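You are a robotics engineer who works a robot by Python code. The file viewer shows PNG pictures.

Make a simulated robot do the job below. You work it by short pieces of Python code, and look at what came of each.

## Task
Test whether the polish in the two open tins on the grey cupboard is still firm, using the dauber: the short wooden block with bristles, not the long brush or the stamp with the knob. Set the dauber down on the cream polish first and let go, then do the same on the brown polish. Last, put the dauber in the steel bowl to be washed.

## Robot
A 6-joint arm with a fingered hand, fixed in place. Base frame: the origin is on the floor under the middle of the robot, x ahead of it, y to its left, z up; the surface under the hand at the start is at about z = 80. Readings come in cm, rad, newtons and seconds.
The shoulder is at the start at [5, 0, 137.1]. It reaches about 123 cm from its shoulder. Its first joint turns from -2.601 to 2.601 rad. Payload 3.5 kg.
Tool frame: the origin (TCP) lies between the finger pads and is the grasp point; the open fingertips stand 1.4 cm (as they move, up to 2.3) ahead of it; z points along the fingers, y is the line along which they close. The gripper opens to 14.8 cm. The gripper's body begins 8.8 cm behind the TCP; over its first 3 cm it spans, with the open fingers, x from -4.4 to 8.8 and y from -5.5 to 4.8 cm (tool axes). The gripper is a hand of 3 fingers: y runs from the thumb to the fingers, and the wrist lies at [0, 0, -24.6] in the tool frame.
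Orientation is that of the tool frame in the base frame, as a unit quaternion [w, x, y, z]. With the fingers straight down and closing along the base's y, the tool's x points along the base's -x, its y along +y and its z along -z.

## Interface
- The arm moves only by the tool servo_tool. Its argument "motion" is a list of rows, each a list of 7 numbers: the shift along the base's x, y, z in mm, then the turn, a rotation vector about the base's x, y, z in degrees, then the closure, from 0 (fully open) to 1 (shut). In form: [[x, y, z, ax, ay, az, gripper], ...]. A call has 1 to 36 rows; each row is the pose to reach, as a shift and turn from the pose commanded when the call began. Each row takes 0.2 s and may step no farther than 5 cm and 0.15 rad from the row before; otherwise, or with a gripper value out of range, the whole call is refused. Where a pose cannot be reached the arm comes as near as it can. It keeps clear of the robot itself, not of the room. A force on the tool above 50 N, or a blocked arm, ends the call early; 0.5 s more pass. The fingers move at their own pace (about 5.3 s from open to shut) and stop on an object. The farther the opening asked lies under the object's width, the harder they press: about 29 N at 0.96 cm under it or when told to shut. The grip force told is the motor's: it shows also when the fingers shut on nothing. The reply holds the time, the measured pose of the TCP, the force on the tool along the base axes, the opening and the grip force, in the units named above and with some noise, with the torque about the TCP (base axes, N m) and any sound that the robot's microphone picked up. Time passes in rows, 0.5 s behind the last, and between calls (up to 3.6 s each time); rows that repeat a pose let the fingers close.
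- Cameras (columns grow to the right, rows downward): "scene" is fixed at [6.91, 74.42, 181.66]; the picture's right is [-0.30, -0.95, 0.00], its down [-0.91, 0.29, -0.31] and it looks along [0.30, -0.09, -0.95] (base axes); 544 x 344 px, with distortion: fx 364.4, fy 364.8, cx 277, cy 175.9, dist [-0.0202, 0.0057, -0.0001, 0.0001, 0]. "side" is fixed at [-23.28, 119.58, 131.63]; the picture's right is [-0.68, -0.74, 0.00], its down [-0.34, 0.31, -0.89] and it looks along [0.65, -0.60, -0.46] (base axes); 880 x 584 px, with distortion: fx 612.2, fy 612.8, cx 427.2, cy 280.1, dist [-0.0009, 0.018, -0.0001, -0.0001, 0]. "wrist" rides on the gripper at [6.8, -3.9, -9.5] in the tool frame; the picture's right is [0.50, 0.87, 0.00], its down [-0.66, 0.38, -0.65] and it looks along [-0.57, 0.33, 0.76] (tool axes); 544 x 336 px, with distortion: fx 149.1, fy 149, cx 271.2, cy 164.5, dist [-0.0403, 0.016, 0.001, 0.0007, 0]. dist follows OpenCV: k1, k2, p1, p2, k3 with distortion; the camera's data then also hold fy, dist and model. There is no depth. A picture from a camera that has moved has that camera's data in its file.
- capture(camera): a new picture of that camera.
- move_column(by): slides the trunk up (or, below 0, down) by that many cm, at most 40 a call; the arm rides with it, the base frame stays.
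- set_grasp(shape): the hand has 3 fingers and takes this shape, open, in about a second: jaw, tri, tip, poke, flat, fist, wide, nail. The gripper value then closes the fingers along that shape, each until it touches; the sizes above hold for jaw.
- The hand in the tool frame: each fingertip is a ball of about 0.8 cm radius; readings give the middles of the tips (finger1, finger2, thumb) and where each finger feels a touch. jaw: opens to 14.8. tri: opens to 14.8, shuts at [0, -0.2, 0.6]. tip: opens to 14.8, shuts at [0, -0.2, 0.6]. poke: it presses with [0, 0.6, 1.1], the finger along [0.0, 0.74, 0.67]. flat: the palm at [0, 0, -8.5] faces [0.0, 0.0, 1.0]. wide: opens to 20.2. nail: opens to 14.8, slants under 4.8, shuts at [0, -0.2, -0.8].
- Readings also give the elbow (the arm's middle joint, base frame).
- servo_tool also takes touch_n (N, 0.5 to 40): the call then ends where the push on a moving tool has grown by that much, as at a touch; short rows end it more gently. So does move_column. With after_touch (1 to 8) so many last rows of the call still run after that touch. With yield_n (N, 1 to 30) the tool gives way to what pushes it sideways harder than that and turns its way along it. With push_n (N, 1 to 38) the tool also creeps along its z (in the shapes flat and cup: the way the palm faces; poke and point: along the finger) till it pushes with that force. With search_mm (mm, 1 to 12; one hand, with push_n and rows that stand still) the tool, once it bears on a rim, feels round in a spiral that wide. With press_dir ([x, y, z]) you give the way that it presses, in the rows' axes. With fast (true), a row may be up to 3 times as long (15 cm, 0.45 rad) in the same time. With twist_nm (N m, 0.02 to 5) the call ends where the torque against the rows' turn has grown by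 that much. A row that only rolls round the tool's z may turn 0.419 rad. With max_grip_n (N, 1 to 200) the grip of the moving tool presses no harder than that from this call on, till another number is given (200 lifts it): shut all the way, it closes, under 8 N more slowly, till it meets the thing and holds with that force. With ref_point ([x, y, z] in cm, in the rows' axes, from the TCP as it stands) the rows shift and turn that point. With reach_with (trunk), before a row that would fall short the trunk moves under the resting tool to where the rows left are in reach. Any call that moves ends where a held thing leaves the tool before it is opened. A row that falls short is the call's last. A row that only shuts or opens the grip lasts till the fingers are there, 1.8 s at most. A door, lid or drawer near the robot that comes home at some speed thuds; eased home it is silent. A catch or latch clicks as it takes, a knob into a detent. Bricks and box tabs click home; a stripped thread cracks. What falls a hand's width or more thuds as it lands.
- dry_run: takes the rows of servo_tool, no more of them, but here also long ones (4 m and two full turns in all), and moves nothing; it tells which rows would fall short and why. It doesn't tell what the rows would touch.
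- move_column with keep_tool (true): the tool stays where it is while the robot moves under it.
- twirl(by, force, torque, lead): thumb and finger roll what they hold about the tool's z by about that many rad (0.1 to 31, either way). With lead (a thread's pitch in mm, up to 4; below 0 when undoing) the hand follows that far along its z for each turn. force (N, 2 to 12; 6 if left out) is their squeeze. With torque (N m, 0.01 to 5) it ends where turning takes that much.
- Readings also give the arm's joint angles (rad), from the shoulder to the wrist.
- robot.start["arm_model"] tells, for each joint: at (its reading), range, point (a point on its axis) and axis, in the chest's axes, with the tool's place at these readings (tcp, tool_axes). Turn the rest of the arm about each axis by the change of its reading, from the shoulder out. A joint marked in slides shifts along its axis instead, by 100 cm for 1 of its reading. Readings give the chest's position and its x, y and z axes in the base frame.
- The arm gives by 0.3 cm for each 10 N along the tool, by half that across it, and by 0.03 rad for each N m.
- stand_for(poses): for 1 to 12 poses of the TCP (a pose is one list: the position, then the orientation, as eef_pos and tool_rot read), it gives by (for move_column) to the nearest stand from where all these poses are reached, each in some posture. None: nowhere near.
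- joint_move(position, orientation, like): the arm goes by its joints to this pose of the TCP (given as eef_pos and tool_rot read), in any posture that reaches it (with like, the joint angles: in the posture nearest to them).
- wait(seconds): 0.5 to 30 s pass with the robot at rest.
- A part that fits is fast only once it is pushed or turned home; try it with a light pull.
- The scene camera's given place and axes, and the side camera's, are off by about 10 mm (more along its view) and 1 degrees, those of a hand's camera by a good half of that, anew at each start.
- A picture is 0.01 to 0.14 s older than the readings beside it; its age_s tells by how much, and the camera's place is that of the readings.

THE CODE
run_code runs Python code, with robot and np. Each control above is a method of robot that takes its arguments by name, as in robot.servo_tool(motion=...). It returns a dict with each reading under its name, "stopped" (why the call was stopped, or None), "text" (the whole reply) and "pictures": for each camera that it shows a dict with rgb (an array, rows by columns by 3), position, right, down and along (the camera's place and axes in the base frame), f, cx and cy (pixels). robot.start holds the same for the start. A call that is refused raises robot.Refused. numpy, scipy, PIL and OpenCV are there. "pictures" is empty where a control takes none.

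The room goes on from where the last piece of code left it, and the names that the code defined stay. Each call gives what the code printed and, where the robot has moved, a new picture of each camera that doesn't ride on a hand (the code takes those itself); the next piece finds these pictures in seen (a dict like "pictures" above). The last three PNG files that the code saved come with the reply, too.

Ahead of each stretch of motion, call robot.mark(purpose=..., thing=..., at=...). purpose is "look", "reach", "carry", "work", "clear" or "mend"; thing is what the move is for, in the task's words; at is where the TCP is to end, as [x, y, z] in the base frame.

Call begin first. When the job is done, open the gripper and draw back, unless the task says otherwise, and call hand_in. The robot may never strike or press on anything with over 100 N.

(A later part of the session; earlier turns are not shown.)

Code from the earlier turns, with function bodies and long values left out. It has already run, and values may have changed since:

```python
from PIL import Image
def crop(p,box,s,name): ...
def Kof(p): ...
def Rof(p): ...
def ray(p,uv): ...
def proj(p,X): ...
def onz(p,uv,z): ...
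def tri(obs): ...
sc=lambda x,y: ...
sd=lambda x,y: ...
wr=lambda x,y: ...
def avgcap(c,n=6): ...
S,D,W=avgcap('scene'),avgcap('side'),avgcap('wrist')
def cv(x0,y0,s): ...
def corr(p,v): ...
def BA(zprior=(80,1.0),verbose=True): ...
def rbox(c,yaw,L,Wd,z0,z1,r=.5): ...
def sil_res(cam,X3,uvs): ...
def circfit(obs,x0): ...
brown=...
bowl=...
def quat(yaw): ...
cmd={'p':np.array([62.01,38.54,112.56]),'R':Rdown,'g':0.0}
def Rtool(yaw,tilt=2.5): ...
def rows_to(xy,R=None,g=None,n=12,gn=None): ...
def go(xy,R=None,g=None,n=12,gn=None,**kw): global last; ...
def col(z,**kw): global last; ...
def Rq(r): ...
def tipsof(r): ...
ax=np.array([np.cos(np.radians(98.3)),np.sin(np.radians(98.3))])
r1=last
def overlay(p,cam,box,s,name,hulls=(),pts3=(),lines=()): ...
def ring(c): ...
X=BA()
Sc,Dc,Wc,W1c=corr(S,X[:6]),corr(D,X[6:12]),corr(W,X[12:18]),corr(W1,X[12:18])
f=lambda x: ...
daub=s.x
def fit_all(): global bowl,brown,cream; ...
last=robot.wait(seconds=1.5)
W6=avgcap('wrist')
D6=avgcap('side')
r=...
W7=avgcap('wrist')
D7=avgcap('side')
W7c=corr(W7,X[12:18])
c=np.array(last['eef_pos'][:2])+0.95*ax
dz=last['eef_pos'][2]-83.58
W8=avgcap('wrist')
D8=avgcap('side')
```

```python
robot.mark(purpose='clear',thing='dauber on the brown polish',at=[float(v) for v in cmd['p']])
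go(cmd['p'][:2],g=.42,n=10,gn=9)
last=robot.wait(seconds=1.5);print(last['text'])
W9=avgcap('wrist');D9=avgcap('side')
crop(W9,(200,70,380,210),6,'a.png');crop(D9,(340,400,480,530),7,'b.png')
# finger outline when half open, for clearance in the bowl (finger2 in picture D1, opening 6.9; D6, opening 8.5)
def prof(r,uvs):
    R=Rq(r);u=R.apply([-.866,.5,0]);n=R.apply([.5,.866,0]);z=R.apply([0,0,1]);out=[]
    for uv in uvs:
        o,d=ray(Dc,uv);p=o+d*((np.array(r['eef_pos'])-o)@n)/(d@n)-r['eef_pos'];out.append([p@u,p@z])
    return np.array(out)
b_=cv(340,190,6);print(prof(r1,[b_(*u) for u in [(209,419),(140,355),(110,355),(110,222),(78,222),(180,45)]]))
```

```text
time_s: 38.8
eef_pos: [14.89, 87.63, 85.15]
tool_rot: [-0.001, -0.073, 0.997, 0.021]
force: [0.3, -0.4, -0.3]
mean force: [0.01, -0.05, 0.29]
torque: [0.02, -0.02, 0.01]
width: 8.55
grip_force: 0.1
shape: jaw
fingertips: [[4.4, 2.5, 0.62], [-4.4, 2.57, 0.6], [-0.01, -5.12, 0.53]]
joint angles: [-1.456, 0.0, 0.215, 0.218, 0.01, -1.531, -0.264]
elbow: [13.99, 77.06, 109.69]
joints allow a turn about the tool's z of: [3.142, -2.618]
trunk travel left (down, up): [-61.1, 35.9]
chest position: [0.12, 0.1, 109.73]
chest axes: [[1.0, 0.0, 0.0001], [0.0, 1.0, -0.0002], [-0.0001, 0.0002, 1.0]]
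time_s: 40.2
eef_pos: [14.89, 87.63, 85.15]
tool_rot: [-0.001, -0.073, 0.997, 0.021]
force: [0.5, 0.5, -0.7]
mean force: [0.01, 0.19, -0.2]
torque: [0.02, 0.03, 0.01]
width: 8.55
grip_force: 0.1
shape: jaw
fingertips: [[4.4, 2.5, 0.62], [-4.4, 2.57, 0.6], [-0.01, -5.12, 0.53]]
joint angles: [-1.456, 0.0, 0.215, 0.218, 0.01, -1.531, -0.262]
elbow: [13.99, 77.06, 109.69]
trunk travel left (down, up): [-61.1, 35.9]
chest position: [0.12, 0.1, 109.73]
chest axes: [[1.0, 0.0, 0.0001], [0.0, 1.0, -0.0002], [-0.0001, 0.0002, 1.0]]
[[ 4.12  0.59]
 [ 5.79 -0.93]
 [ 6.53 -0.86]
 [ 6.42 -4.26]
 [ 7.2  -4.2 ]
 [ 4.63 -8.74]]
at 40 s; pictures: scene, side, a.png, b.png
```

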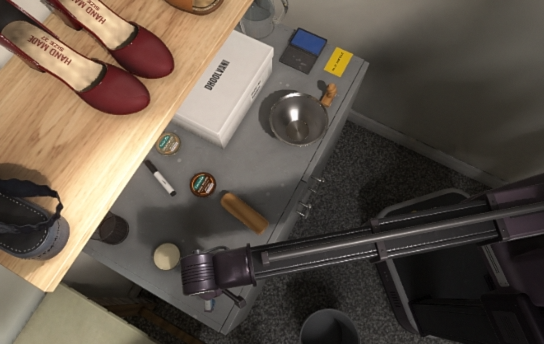

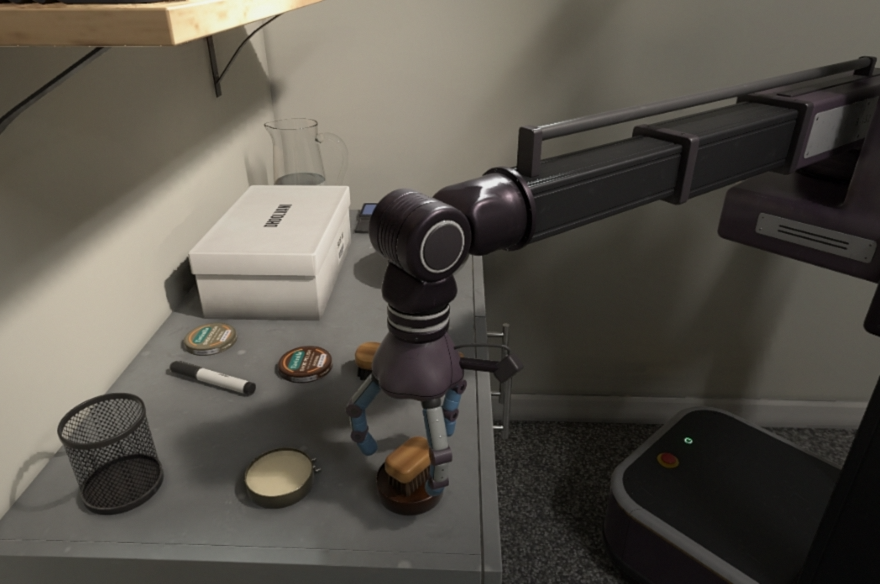

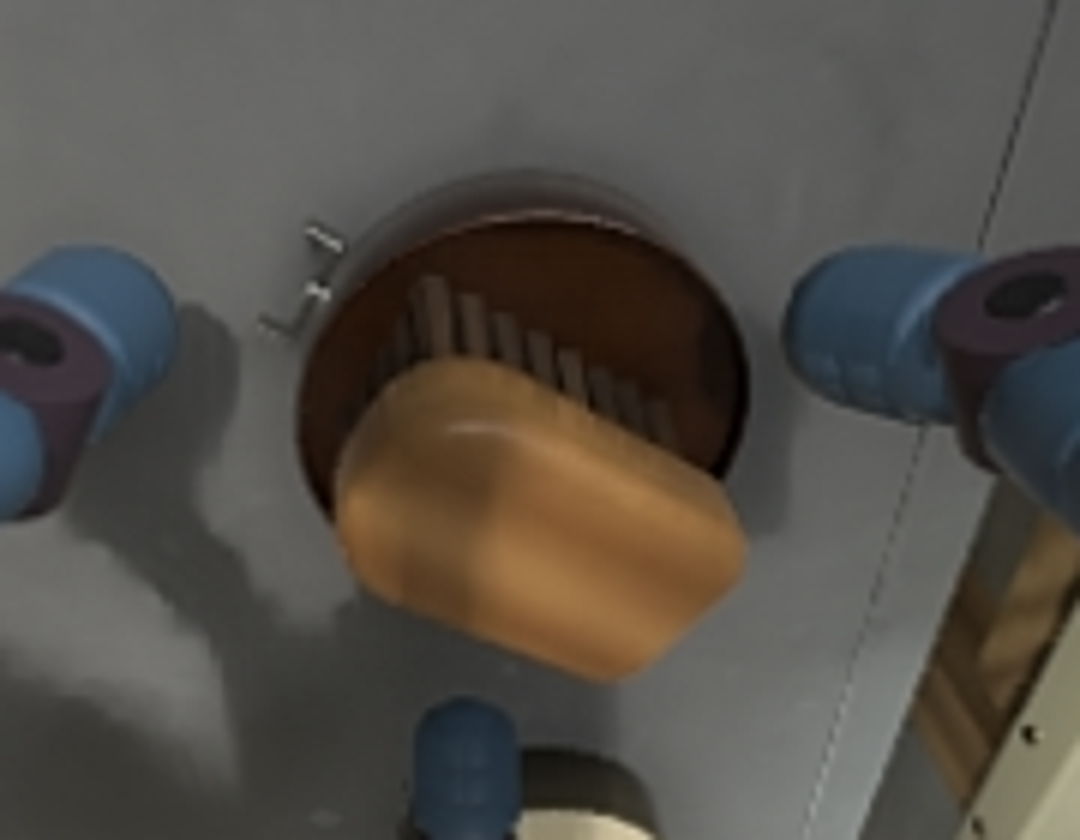

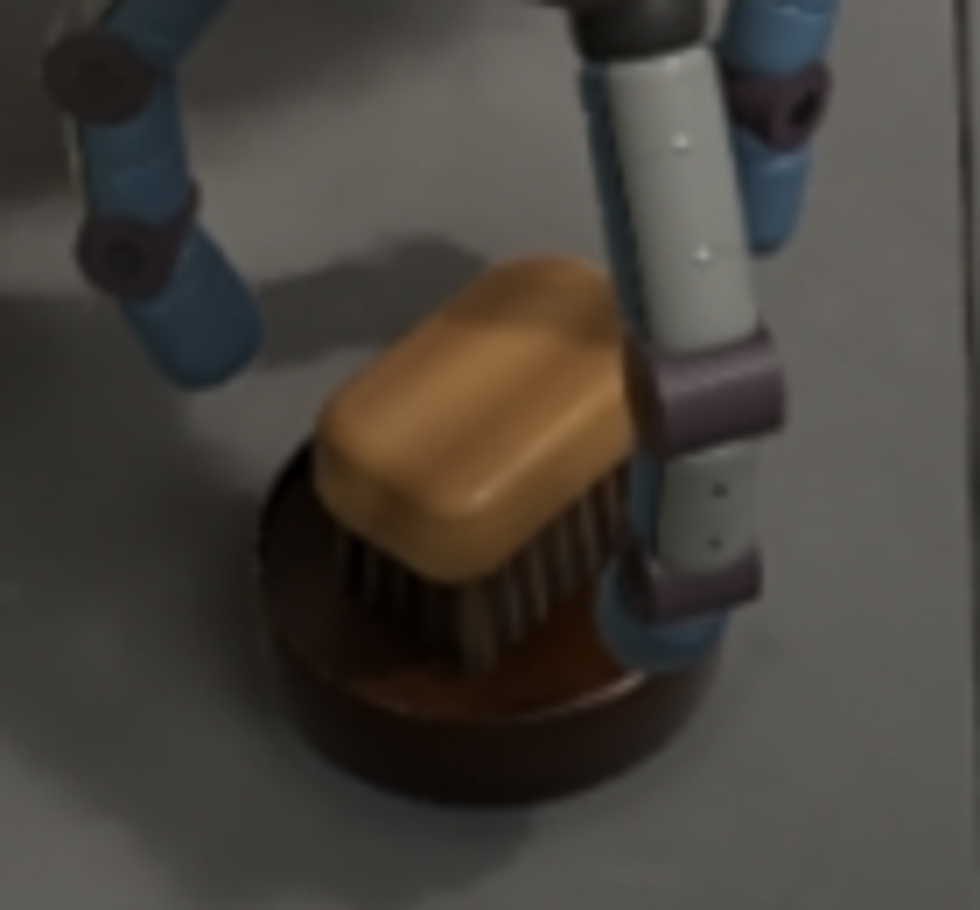

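```python
robot.mark(purpose='reach',thing='dauber',at=[float(v) for v in cmd['p']])
r=go(cmd['p'][:2],g=.8,n=11,gn=10,max_grip_n=8)
if 3.4<r['width']<4.4 and r['grip_force']>5:
    tw=bowl[:2].copy()
    robot.mark(purpose='carry',thing='dauber into the steel bowl',at=[float(tw[0]),float(tw[1]),83.8])
    r=col(94.0)
    if not r['stopped'] and r['width']>3.4:
        go(tw,n=18)
r10=last
W10=avgcap('wrist');D10=avgcap('side');W10c=corr(W10,X[12:18])
overlay(W10,W10c,(160,20,400,240),5,'a.png',lines=[ring(bowl),ring([*bowl[:3],7.7]),ring([*bowl[:2],80.4,3.5])],pts3=[[*bowl[:2],80.4]])
overlay(D10,Dc,(370,160,490,295),8,'b.png',pts3=tipsof(last),lines=[ring(bowl),ring([*bowl[:2],84.6,6.7])])
```

```text
time_s: 44.0
eef_pos: [14.89, 87.63, 85.15]
tool_rot: [-0.001, -0.073, 0.997, 0.021]
force: [-1.0, 0.0, 0.0]
mean force: [0.03, -0.07, 0.06]
torque: [0.01, 0.0, -0.02]
width: 3.95
grip_force: 7.7
shape: jaw
fingertips: [[2.31, 1.18, 0.54], [-2.28, 1.24, 0.51], [-0.01, -2.44, 0.51]]
touch: [[1.73, 1.2, 0.52], [-1.67, 1.21, 0.54], [0.01, -1.85, 0.43]]
joint angles: [-1.456, 0.0, 0.215, 0.218, 0.01, -1.531, -0.264]
elbow: [13.99, 77.06, 109.69]
joints allow a turn about the tool's z of: [3.142, -2.618]
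trunk travel left (down, up): [-61.1, 35.9]
chest position: [0.12, 0.1, 109.73]
chest axes: [[1.0, 0.0, 0.0001], [0.0, 1.0, -0.0002], [-0.0001, 0.0002, 1.0]]
time_s: 45.5
eef_pos: [14.97, 87.54, 94.07]
tool_rot: [-0.001, -0.073, 0.997, 0.021]
force: [0.9, 0.5, 0.2]
torque: [-0.02, -0.04, 0.01]
width: 3.95
grip_force: 8.0
shape: jaw
fingertips: [[2.31, 1.18, 0.54], [-2.28, 1.24, 0.51], [-0.01, -2.44, 0.51]]
touch: [[1.76, 1.26, 0.5], [-1.7, 1.19, 0.55], [-0.1, -1.96, 0.49]]
joint angles: [-1.454, 0.0, 0.213, 0.218, 0.01, -1.531, -0.264]
elbow: [13.86, 76.75, 118.71]
trunk travel left (down, up): [-70.1, 26.9]
chest position: [0.04, 0.08, 118.62]
chest axes: [[1.0, 0.0, 0.0], [0.0, 1.0, -0.0001], [0.0, 0.0001, 1.0]]
time_s: 49.5
eef_pos: [50.93, 53.17, 94.06]
tool_rot: [-0.002, -0.073, 0.997, 0.021]
force: [0.6, 0.6, 0.4]
torque: [-0.01, -0.01, 0.03]
width: 3.84
grip_force: 7.8
shape: jaw
fingertips: [[2.31, 1.18, 0.54], [-2.28, 1.24, 0.51], [-0.01, -2.44, 0.51]]
touch: [[1.65, 1.14, 0.54], [-1.68, 1.2, 0.5], [-0.02, -1.96, 0.52]]
joint angles: [-0.846, 0.0, 0.126, 0.129, 0.031, -1.543, -0.871]
elbow: [44.56, 44.55, 118.6]
joints allow a turn about the tool's z of: [3.84, -2.094]
trunk travel left (down, up): [-70.1, 26.9]
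chest position: [0.05, 0.08, 118.62]
chest axes: [[1.0, 0.0, 0.0], [0.0, 1.0, -0.0001], [0.0, 0.0001, 1.0]]
at 50 s; pictures: scene, side, a.png, b.png
```

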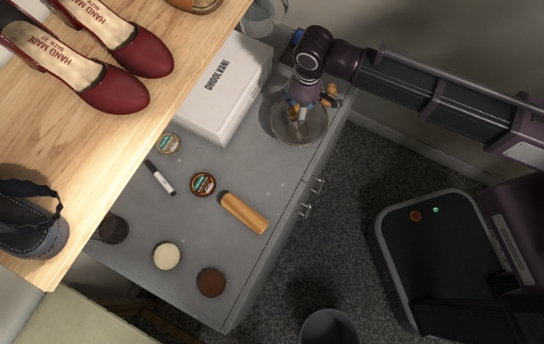

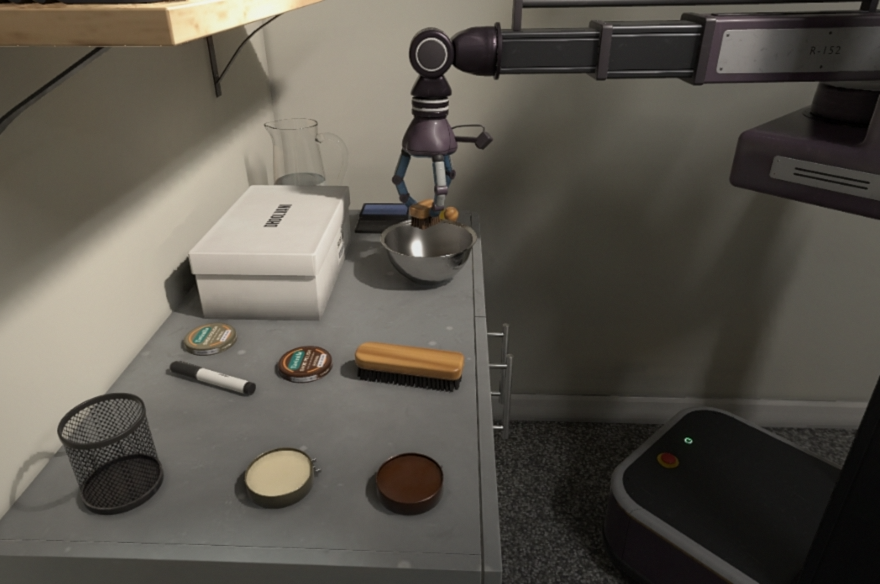

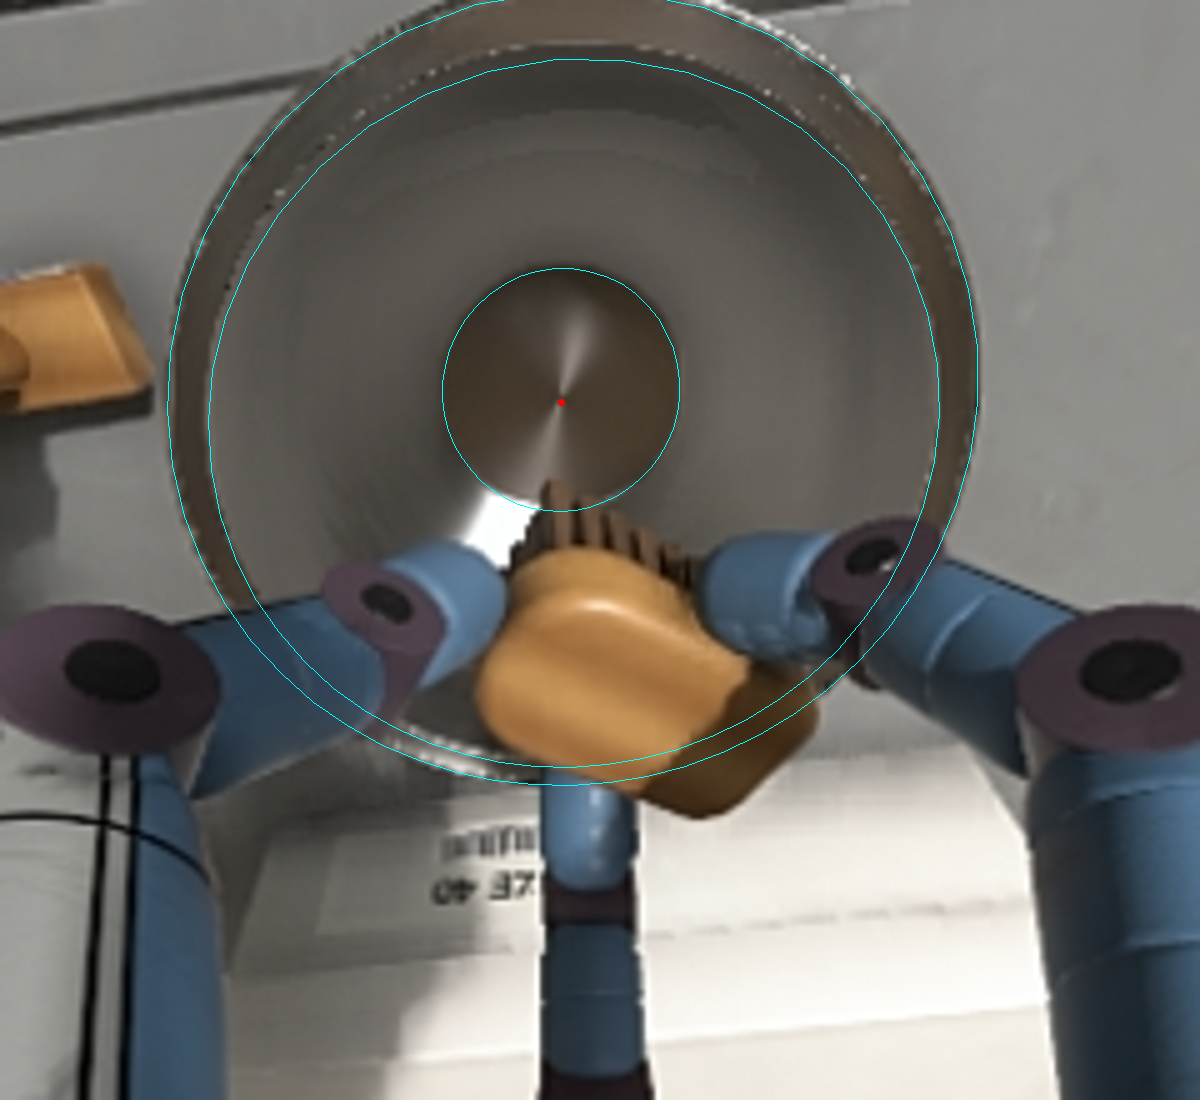

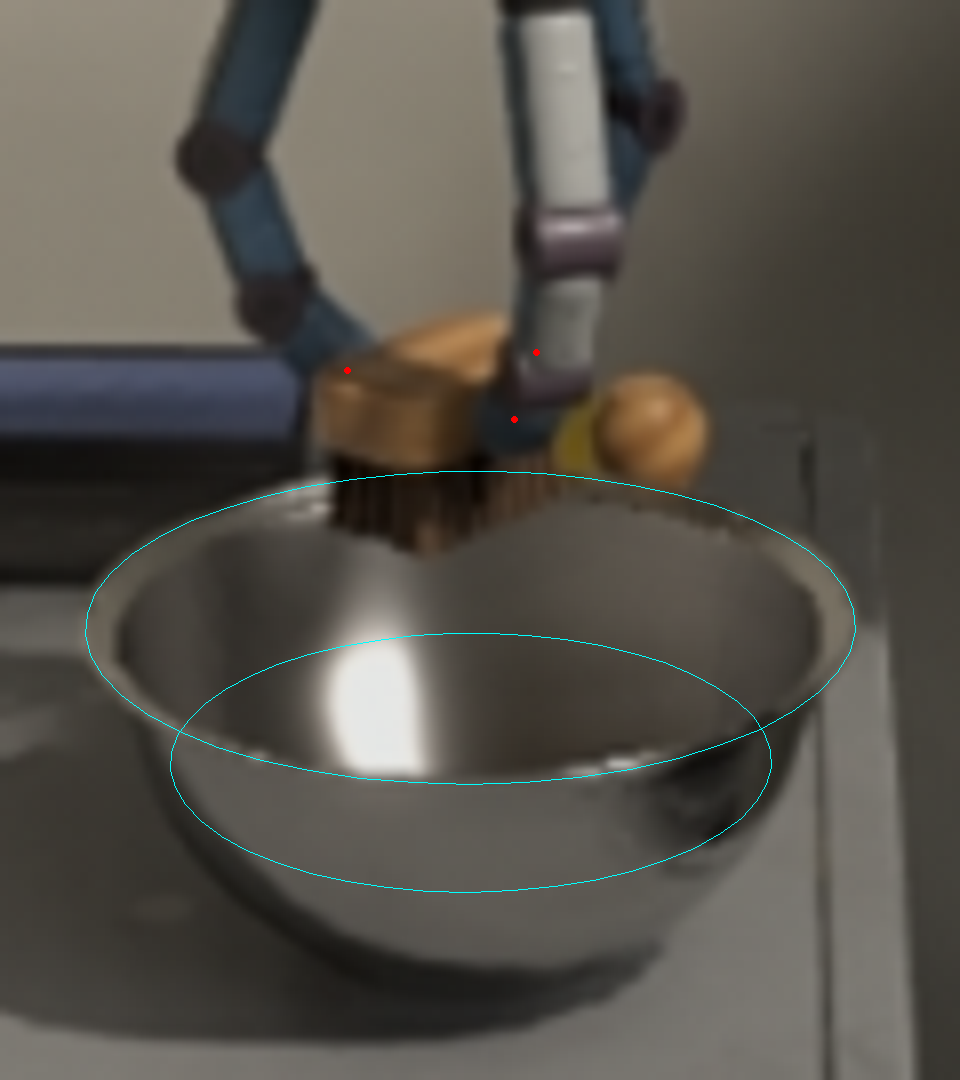

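```python
col(83.6,touch_n=1.5)
W11=avgcap('wrist');D11=avgcap('side')
crop(W11,(140,30,420,250),4,'a.png');crop(D11,(370,180,490,295),8,'b.png')
```

```text
time_s: 56.5
eef_pos: [51.0, 53.23, 83.85]
tool_rot: [-0.001, -0.073, 0.997, 0.021]
force: [0.3, -0.3, 2.0]
torque: [-0.01, -0.03, 0.01]
width: 3.93
grip_force: 8.2
shape: jaw
fingertips: [[2.22, 1.17, 0.49], [-2.26, 1.24, 0.45], [-0.01, -2.44, 0.51]]
touch: [[1.73, 1.2, 0.48], [-1.67, 1.28, 0.54], [-0.05, -1.9, 0.49]]
joint angles: [-0.846, 0.0, 0.126, 0.129, 0.031, -1.543, -0.871]
elbow: [44.69, 44.79, 108.27]
trunk travel left (down, up): [-59.9, 37.1]
chest position: [0.01, -0.05, 108.4]
chest axes: [[1.0, 0.0, 0.0001], [0.0, 1.0, 0.0], [-0.0001, 0.0, 1.0]]
stopped: the force on the tool changed by as much as was asked; the commanded pose is now the measured one
at 56 s; pictures: scene, side, a.png, b.png
```

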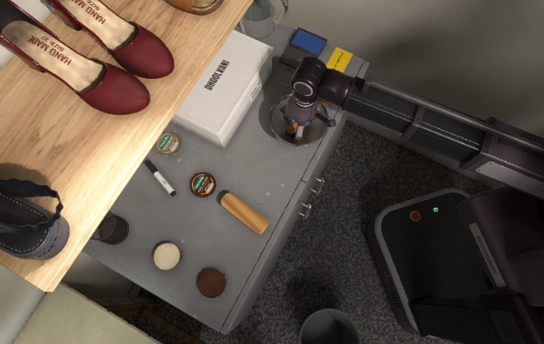

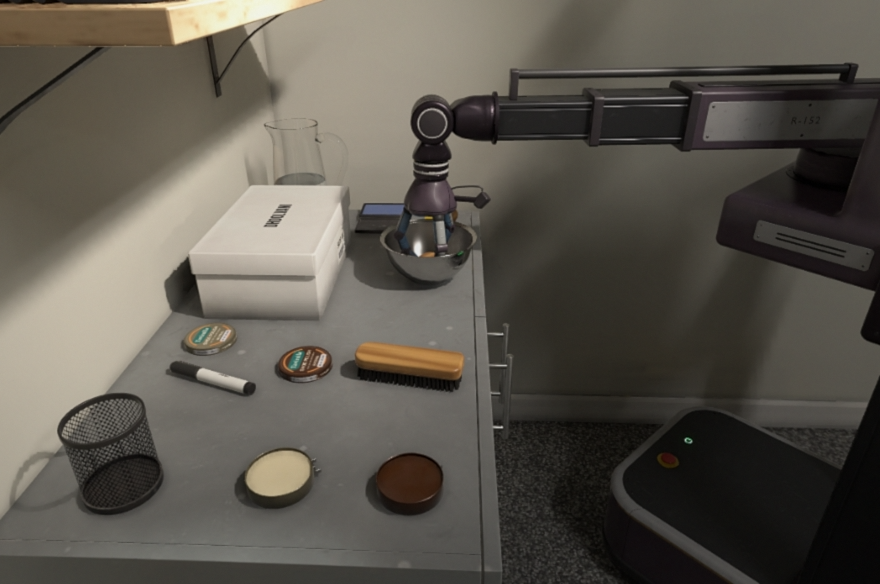

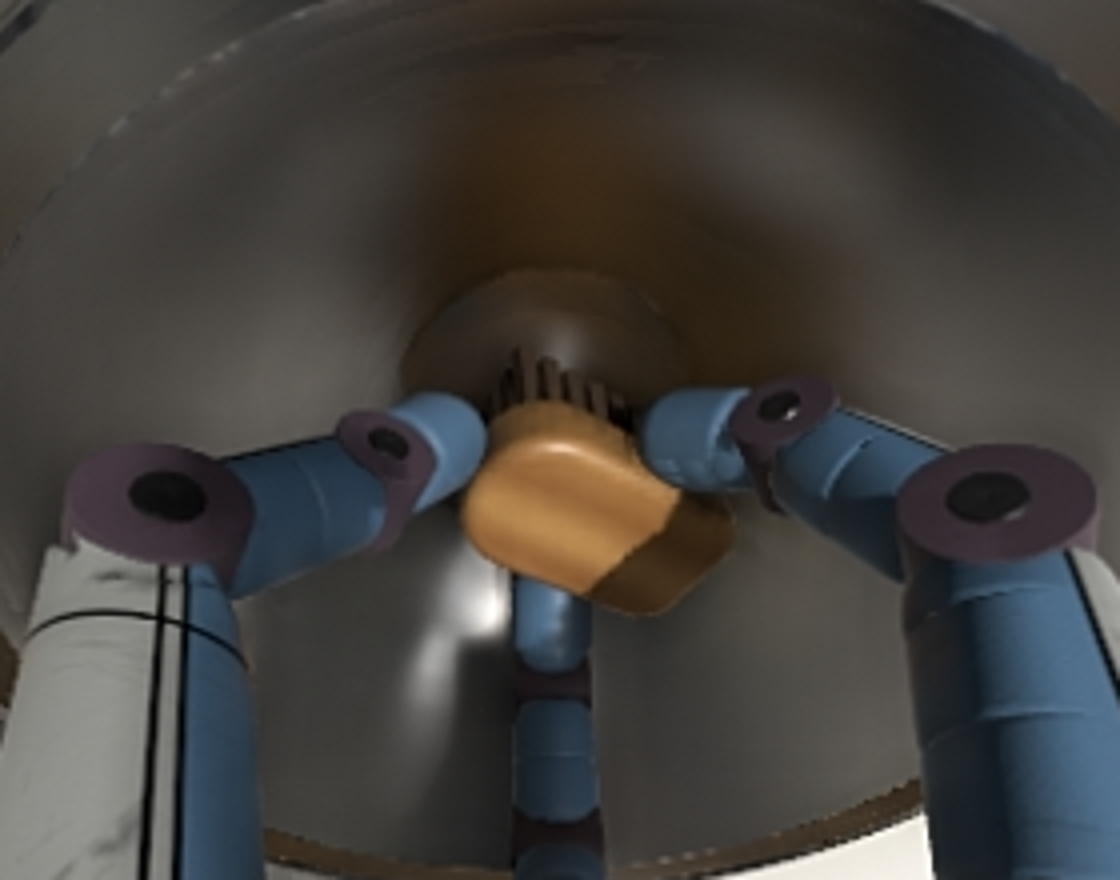

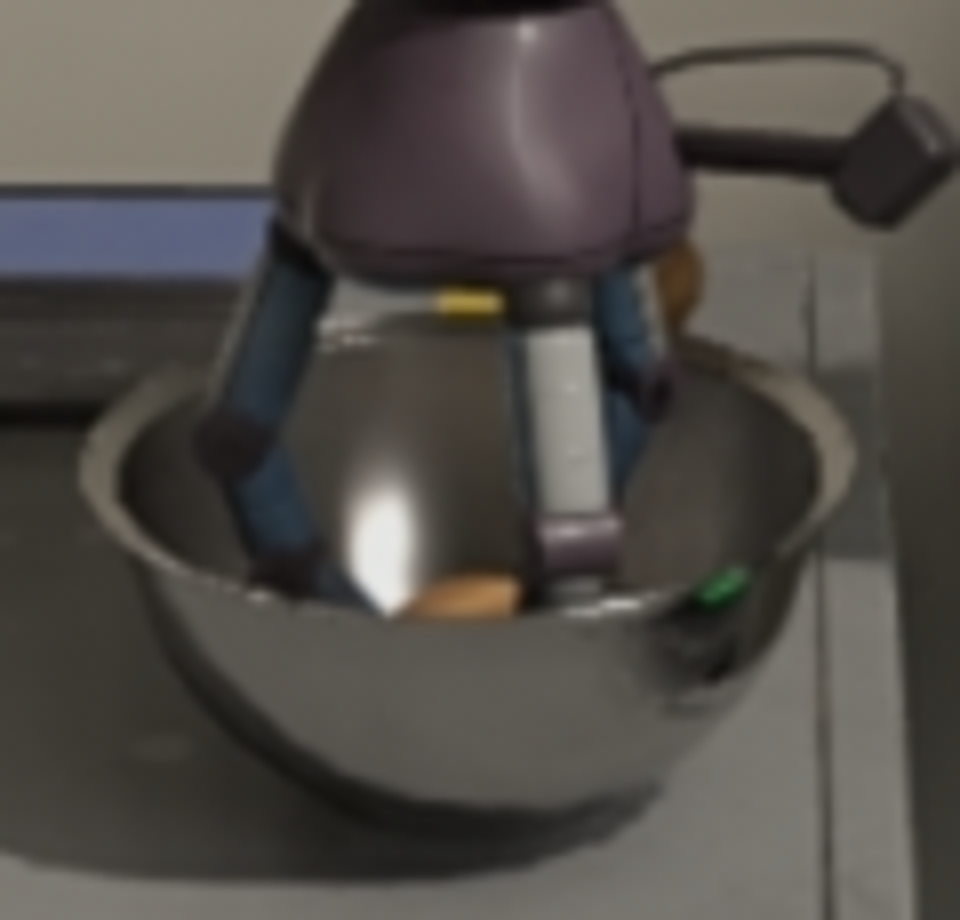

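```python
cmd['p']=np.array(last['eef_pos'],float)
end=np.array([43.0,44.0])
robot.mark(purpose='clear',thing='dauber in the steel bowl',at=[43.0,44.0,100.0])
r=go(cmd['p'][:2],g=.62,n=5,gn=4)
if not r['stopped'] and r['grip_force']<1.5 and r['width']>5:
    r=col(100.0)
    if not r['stopped']:
        go(end,g=0,n=15,gn=13)
SE,DE,WE=avgcap('scene'),avgcap('side'),avgcap('wrist')
A=np.hstack([S['rgb'][10:320,80:380],SE['rgb'][10:320,80:380]]).astype(np.uint8);Image.fromarray(A).resize((1500,775),Image.BICUBIC).save('a.png')
A=np.hstack([D['rgb'][110:530,40:520],DE['rgb'][110:530,40:520]]).astype(np.uint8);Image.fromarray(A).resize((1440,630),Image.BICUBIC).save('b.png')
crop(WE,(0,0,544,336),2,'c.png')
```

```text
time_s: 58.4
eef_pos: [51.0, 53.24, 83.84]
tool_rot: [-0.001, -0.073, 0.997, 0.021]
force: [0.3, 0.0, -1.1]
mean force: [-0.02, -0.12, 0.69]
torque: [0.04, -0.01, -0.03]
width: 5.51
grip_force: 0.0
shape: jaw
fingertips: [[3.05, 1.87, 0.64], [-3.09, 1.77, 0.67], [-0.06, -3.63, 0.55]]
joint angles: [-0.846, 0.0, 0.126, 0.129, 0.031, -1.543, -0.871]
elbow: [44.69, 44.79, 108.27]
joints allow a turn about the tool's z of: [3.84, -2.094]
trunk travel left (down, up): [-59.9, 37.1]
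chest position: [0.02, -0.04, 108.4]
chest axes: [[1.0, 0.0, 0.0], [0.0, 1.0, -0.0001], [0.0, 0.0001, 1.0]]
time_s: 60.7
eef_pos: [50.94, 53.1, 100.07]
tool_rot: [-0.001, -0.073, 0.997, 0.021]
force: [0.5, -0.1, -0.5]
torque: [-0.01, 0.03, -0.03]
width: 5.54
grip_force: 0.1
shape: jaw
fingertips: [[3.05, 1.87, 0.64], [-3.09, 1.77, 0.67], [-0.06, -3.63, 0.55]]
joint angles: [-0.846, 0.0, 0.126, 0.129, 0.031, -1.543, -0.871]
elbow: [44.48, 44.43, 124.46]
trunk travel left (down, up): [-76.1, 20.9]
chest position: [-0.02, 0.08, 124.56]
chest axes: [[1.0, 0.0, 0.0001], [0.0, 1.0, 0.0], [-0.0001, 0.0, 1.0]]
time_s: 64.0
eef_pos: [42.96, 43.92, 99.99]
tool_rot: [-0.001, -0.073, 0.997, 0.021]
force: [0.4, 0.1, 0.9]
torque: [0.03, 0.01, -0.02]
width: 14.8
grip_force: 0.1
shape: jaw
fingertips: [[7.09, 4.08, 0.61], [-7.09, 4.12, 0.61], [0.0, -8.24, 0.59]]
joint angles: [-0.845, 0.0, 0.065, 0.068, 0.031, -1.543, -0.873]
elbow: [36.49, 35.27, 124.61]
joints allow a turn about the tool's z of: [3.84, -2.094]
trunk travel left (down, up): [-76.1, 20.9]
chest position: [-0.06, -0.06, 124.56]
chest axes: [[1.0, 0.0, 0.0], [0.0, 1.0, -0.0001], [0.0, 0.0001, 1.0]]
at 64 s; pictures: scene, side, a.png, b.png, c.png
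```

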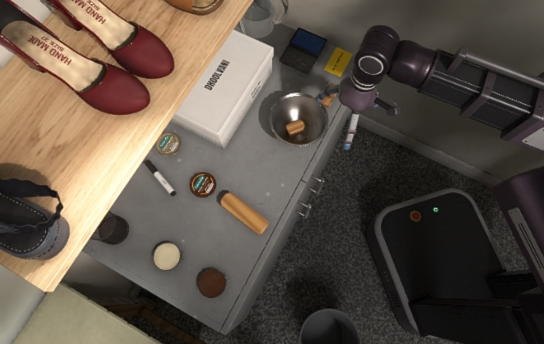

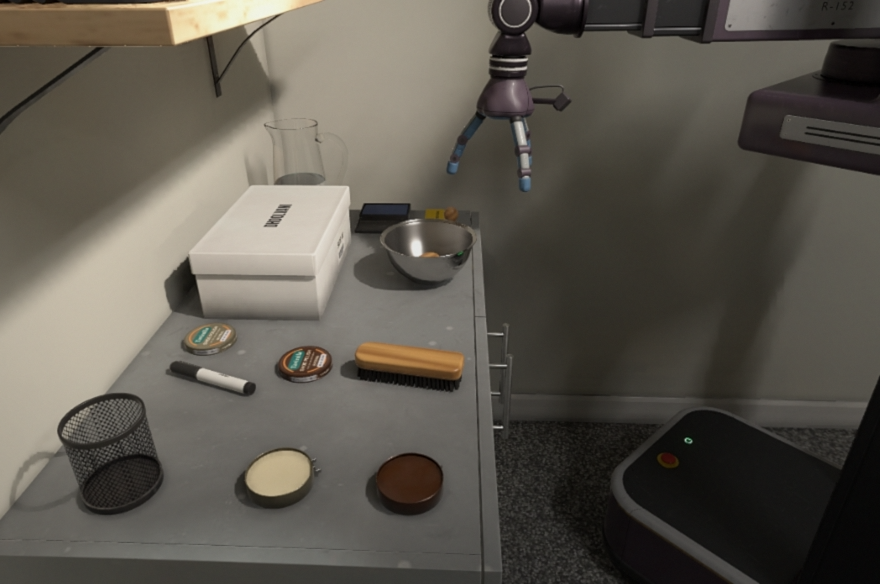

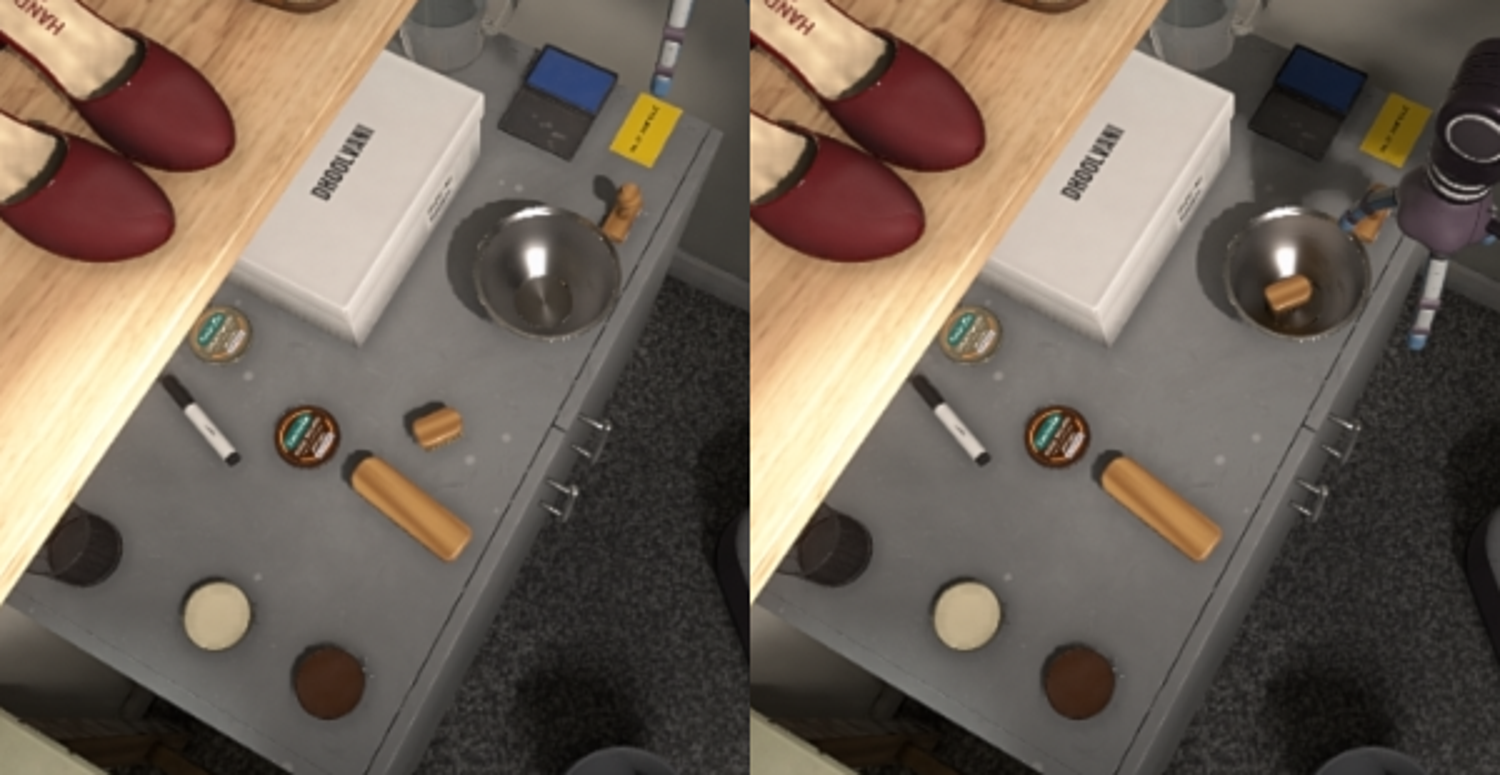

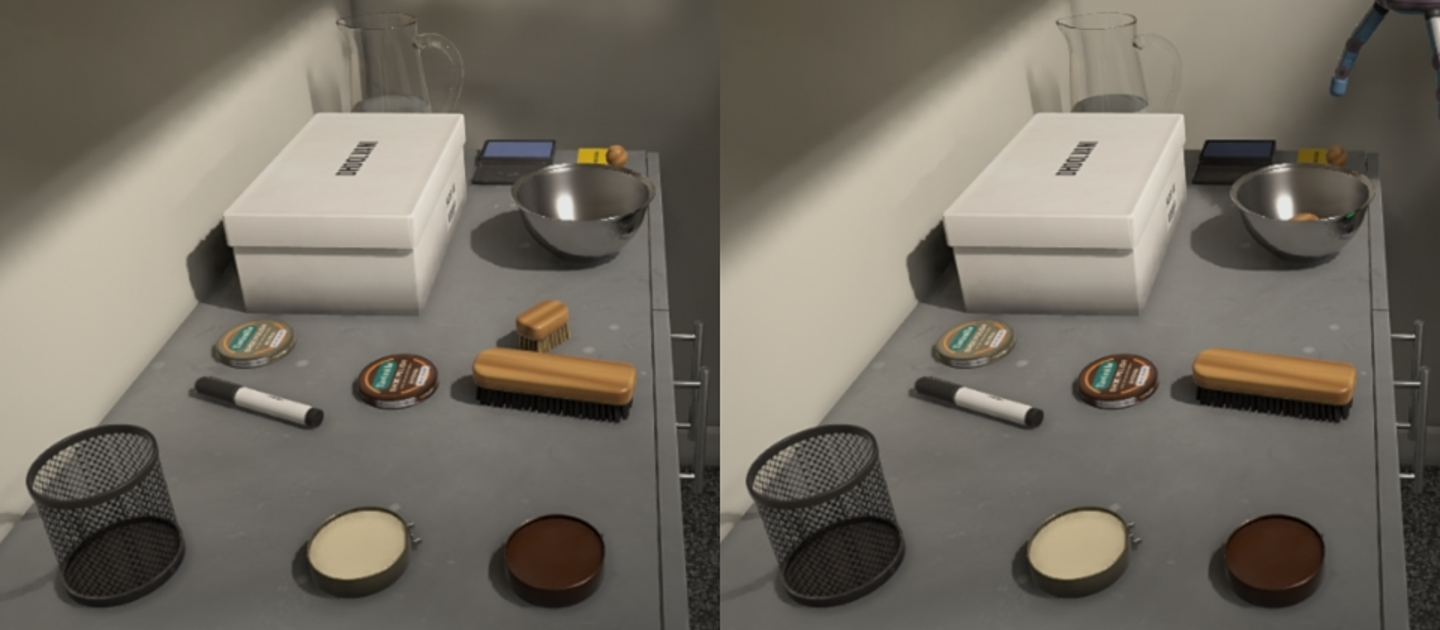

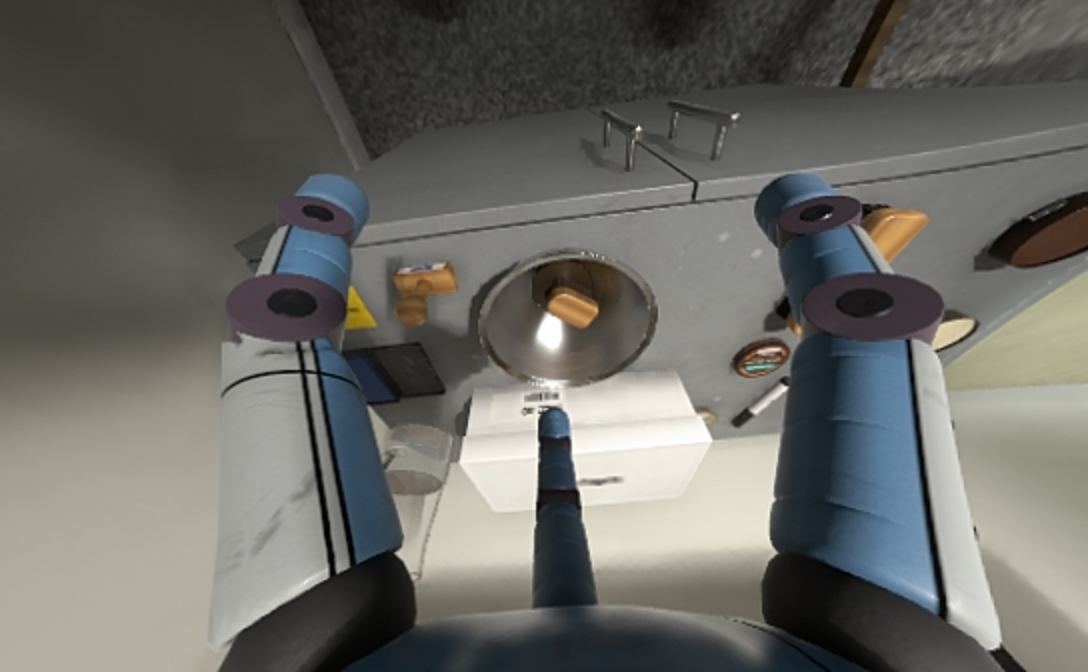

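Request:
hand_in()

```text
Handed in.
```

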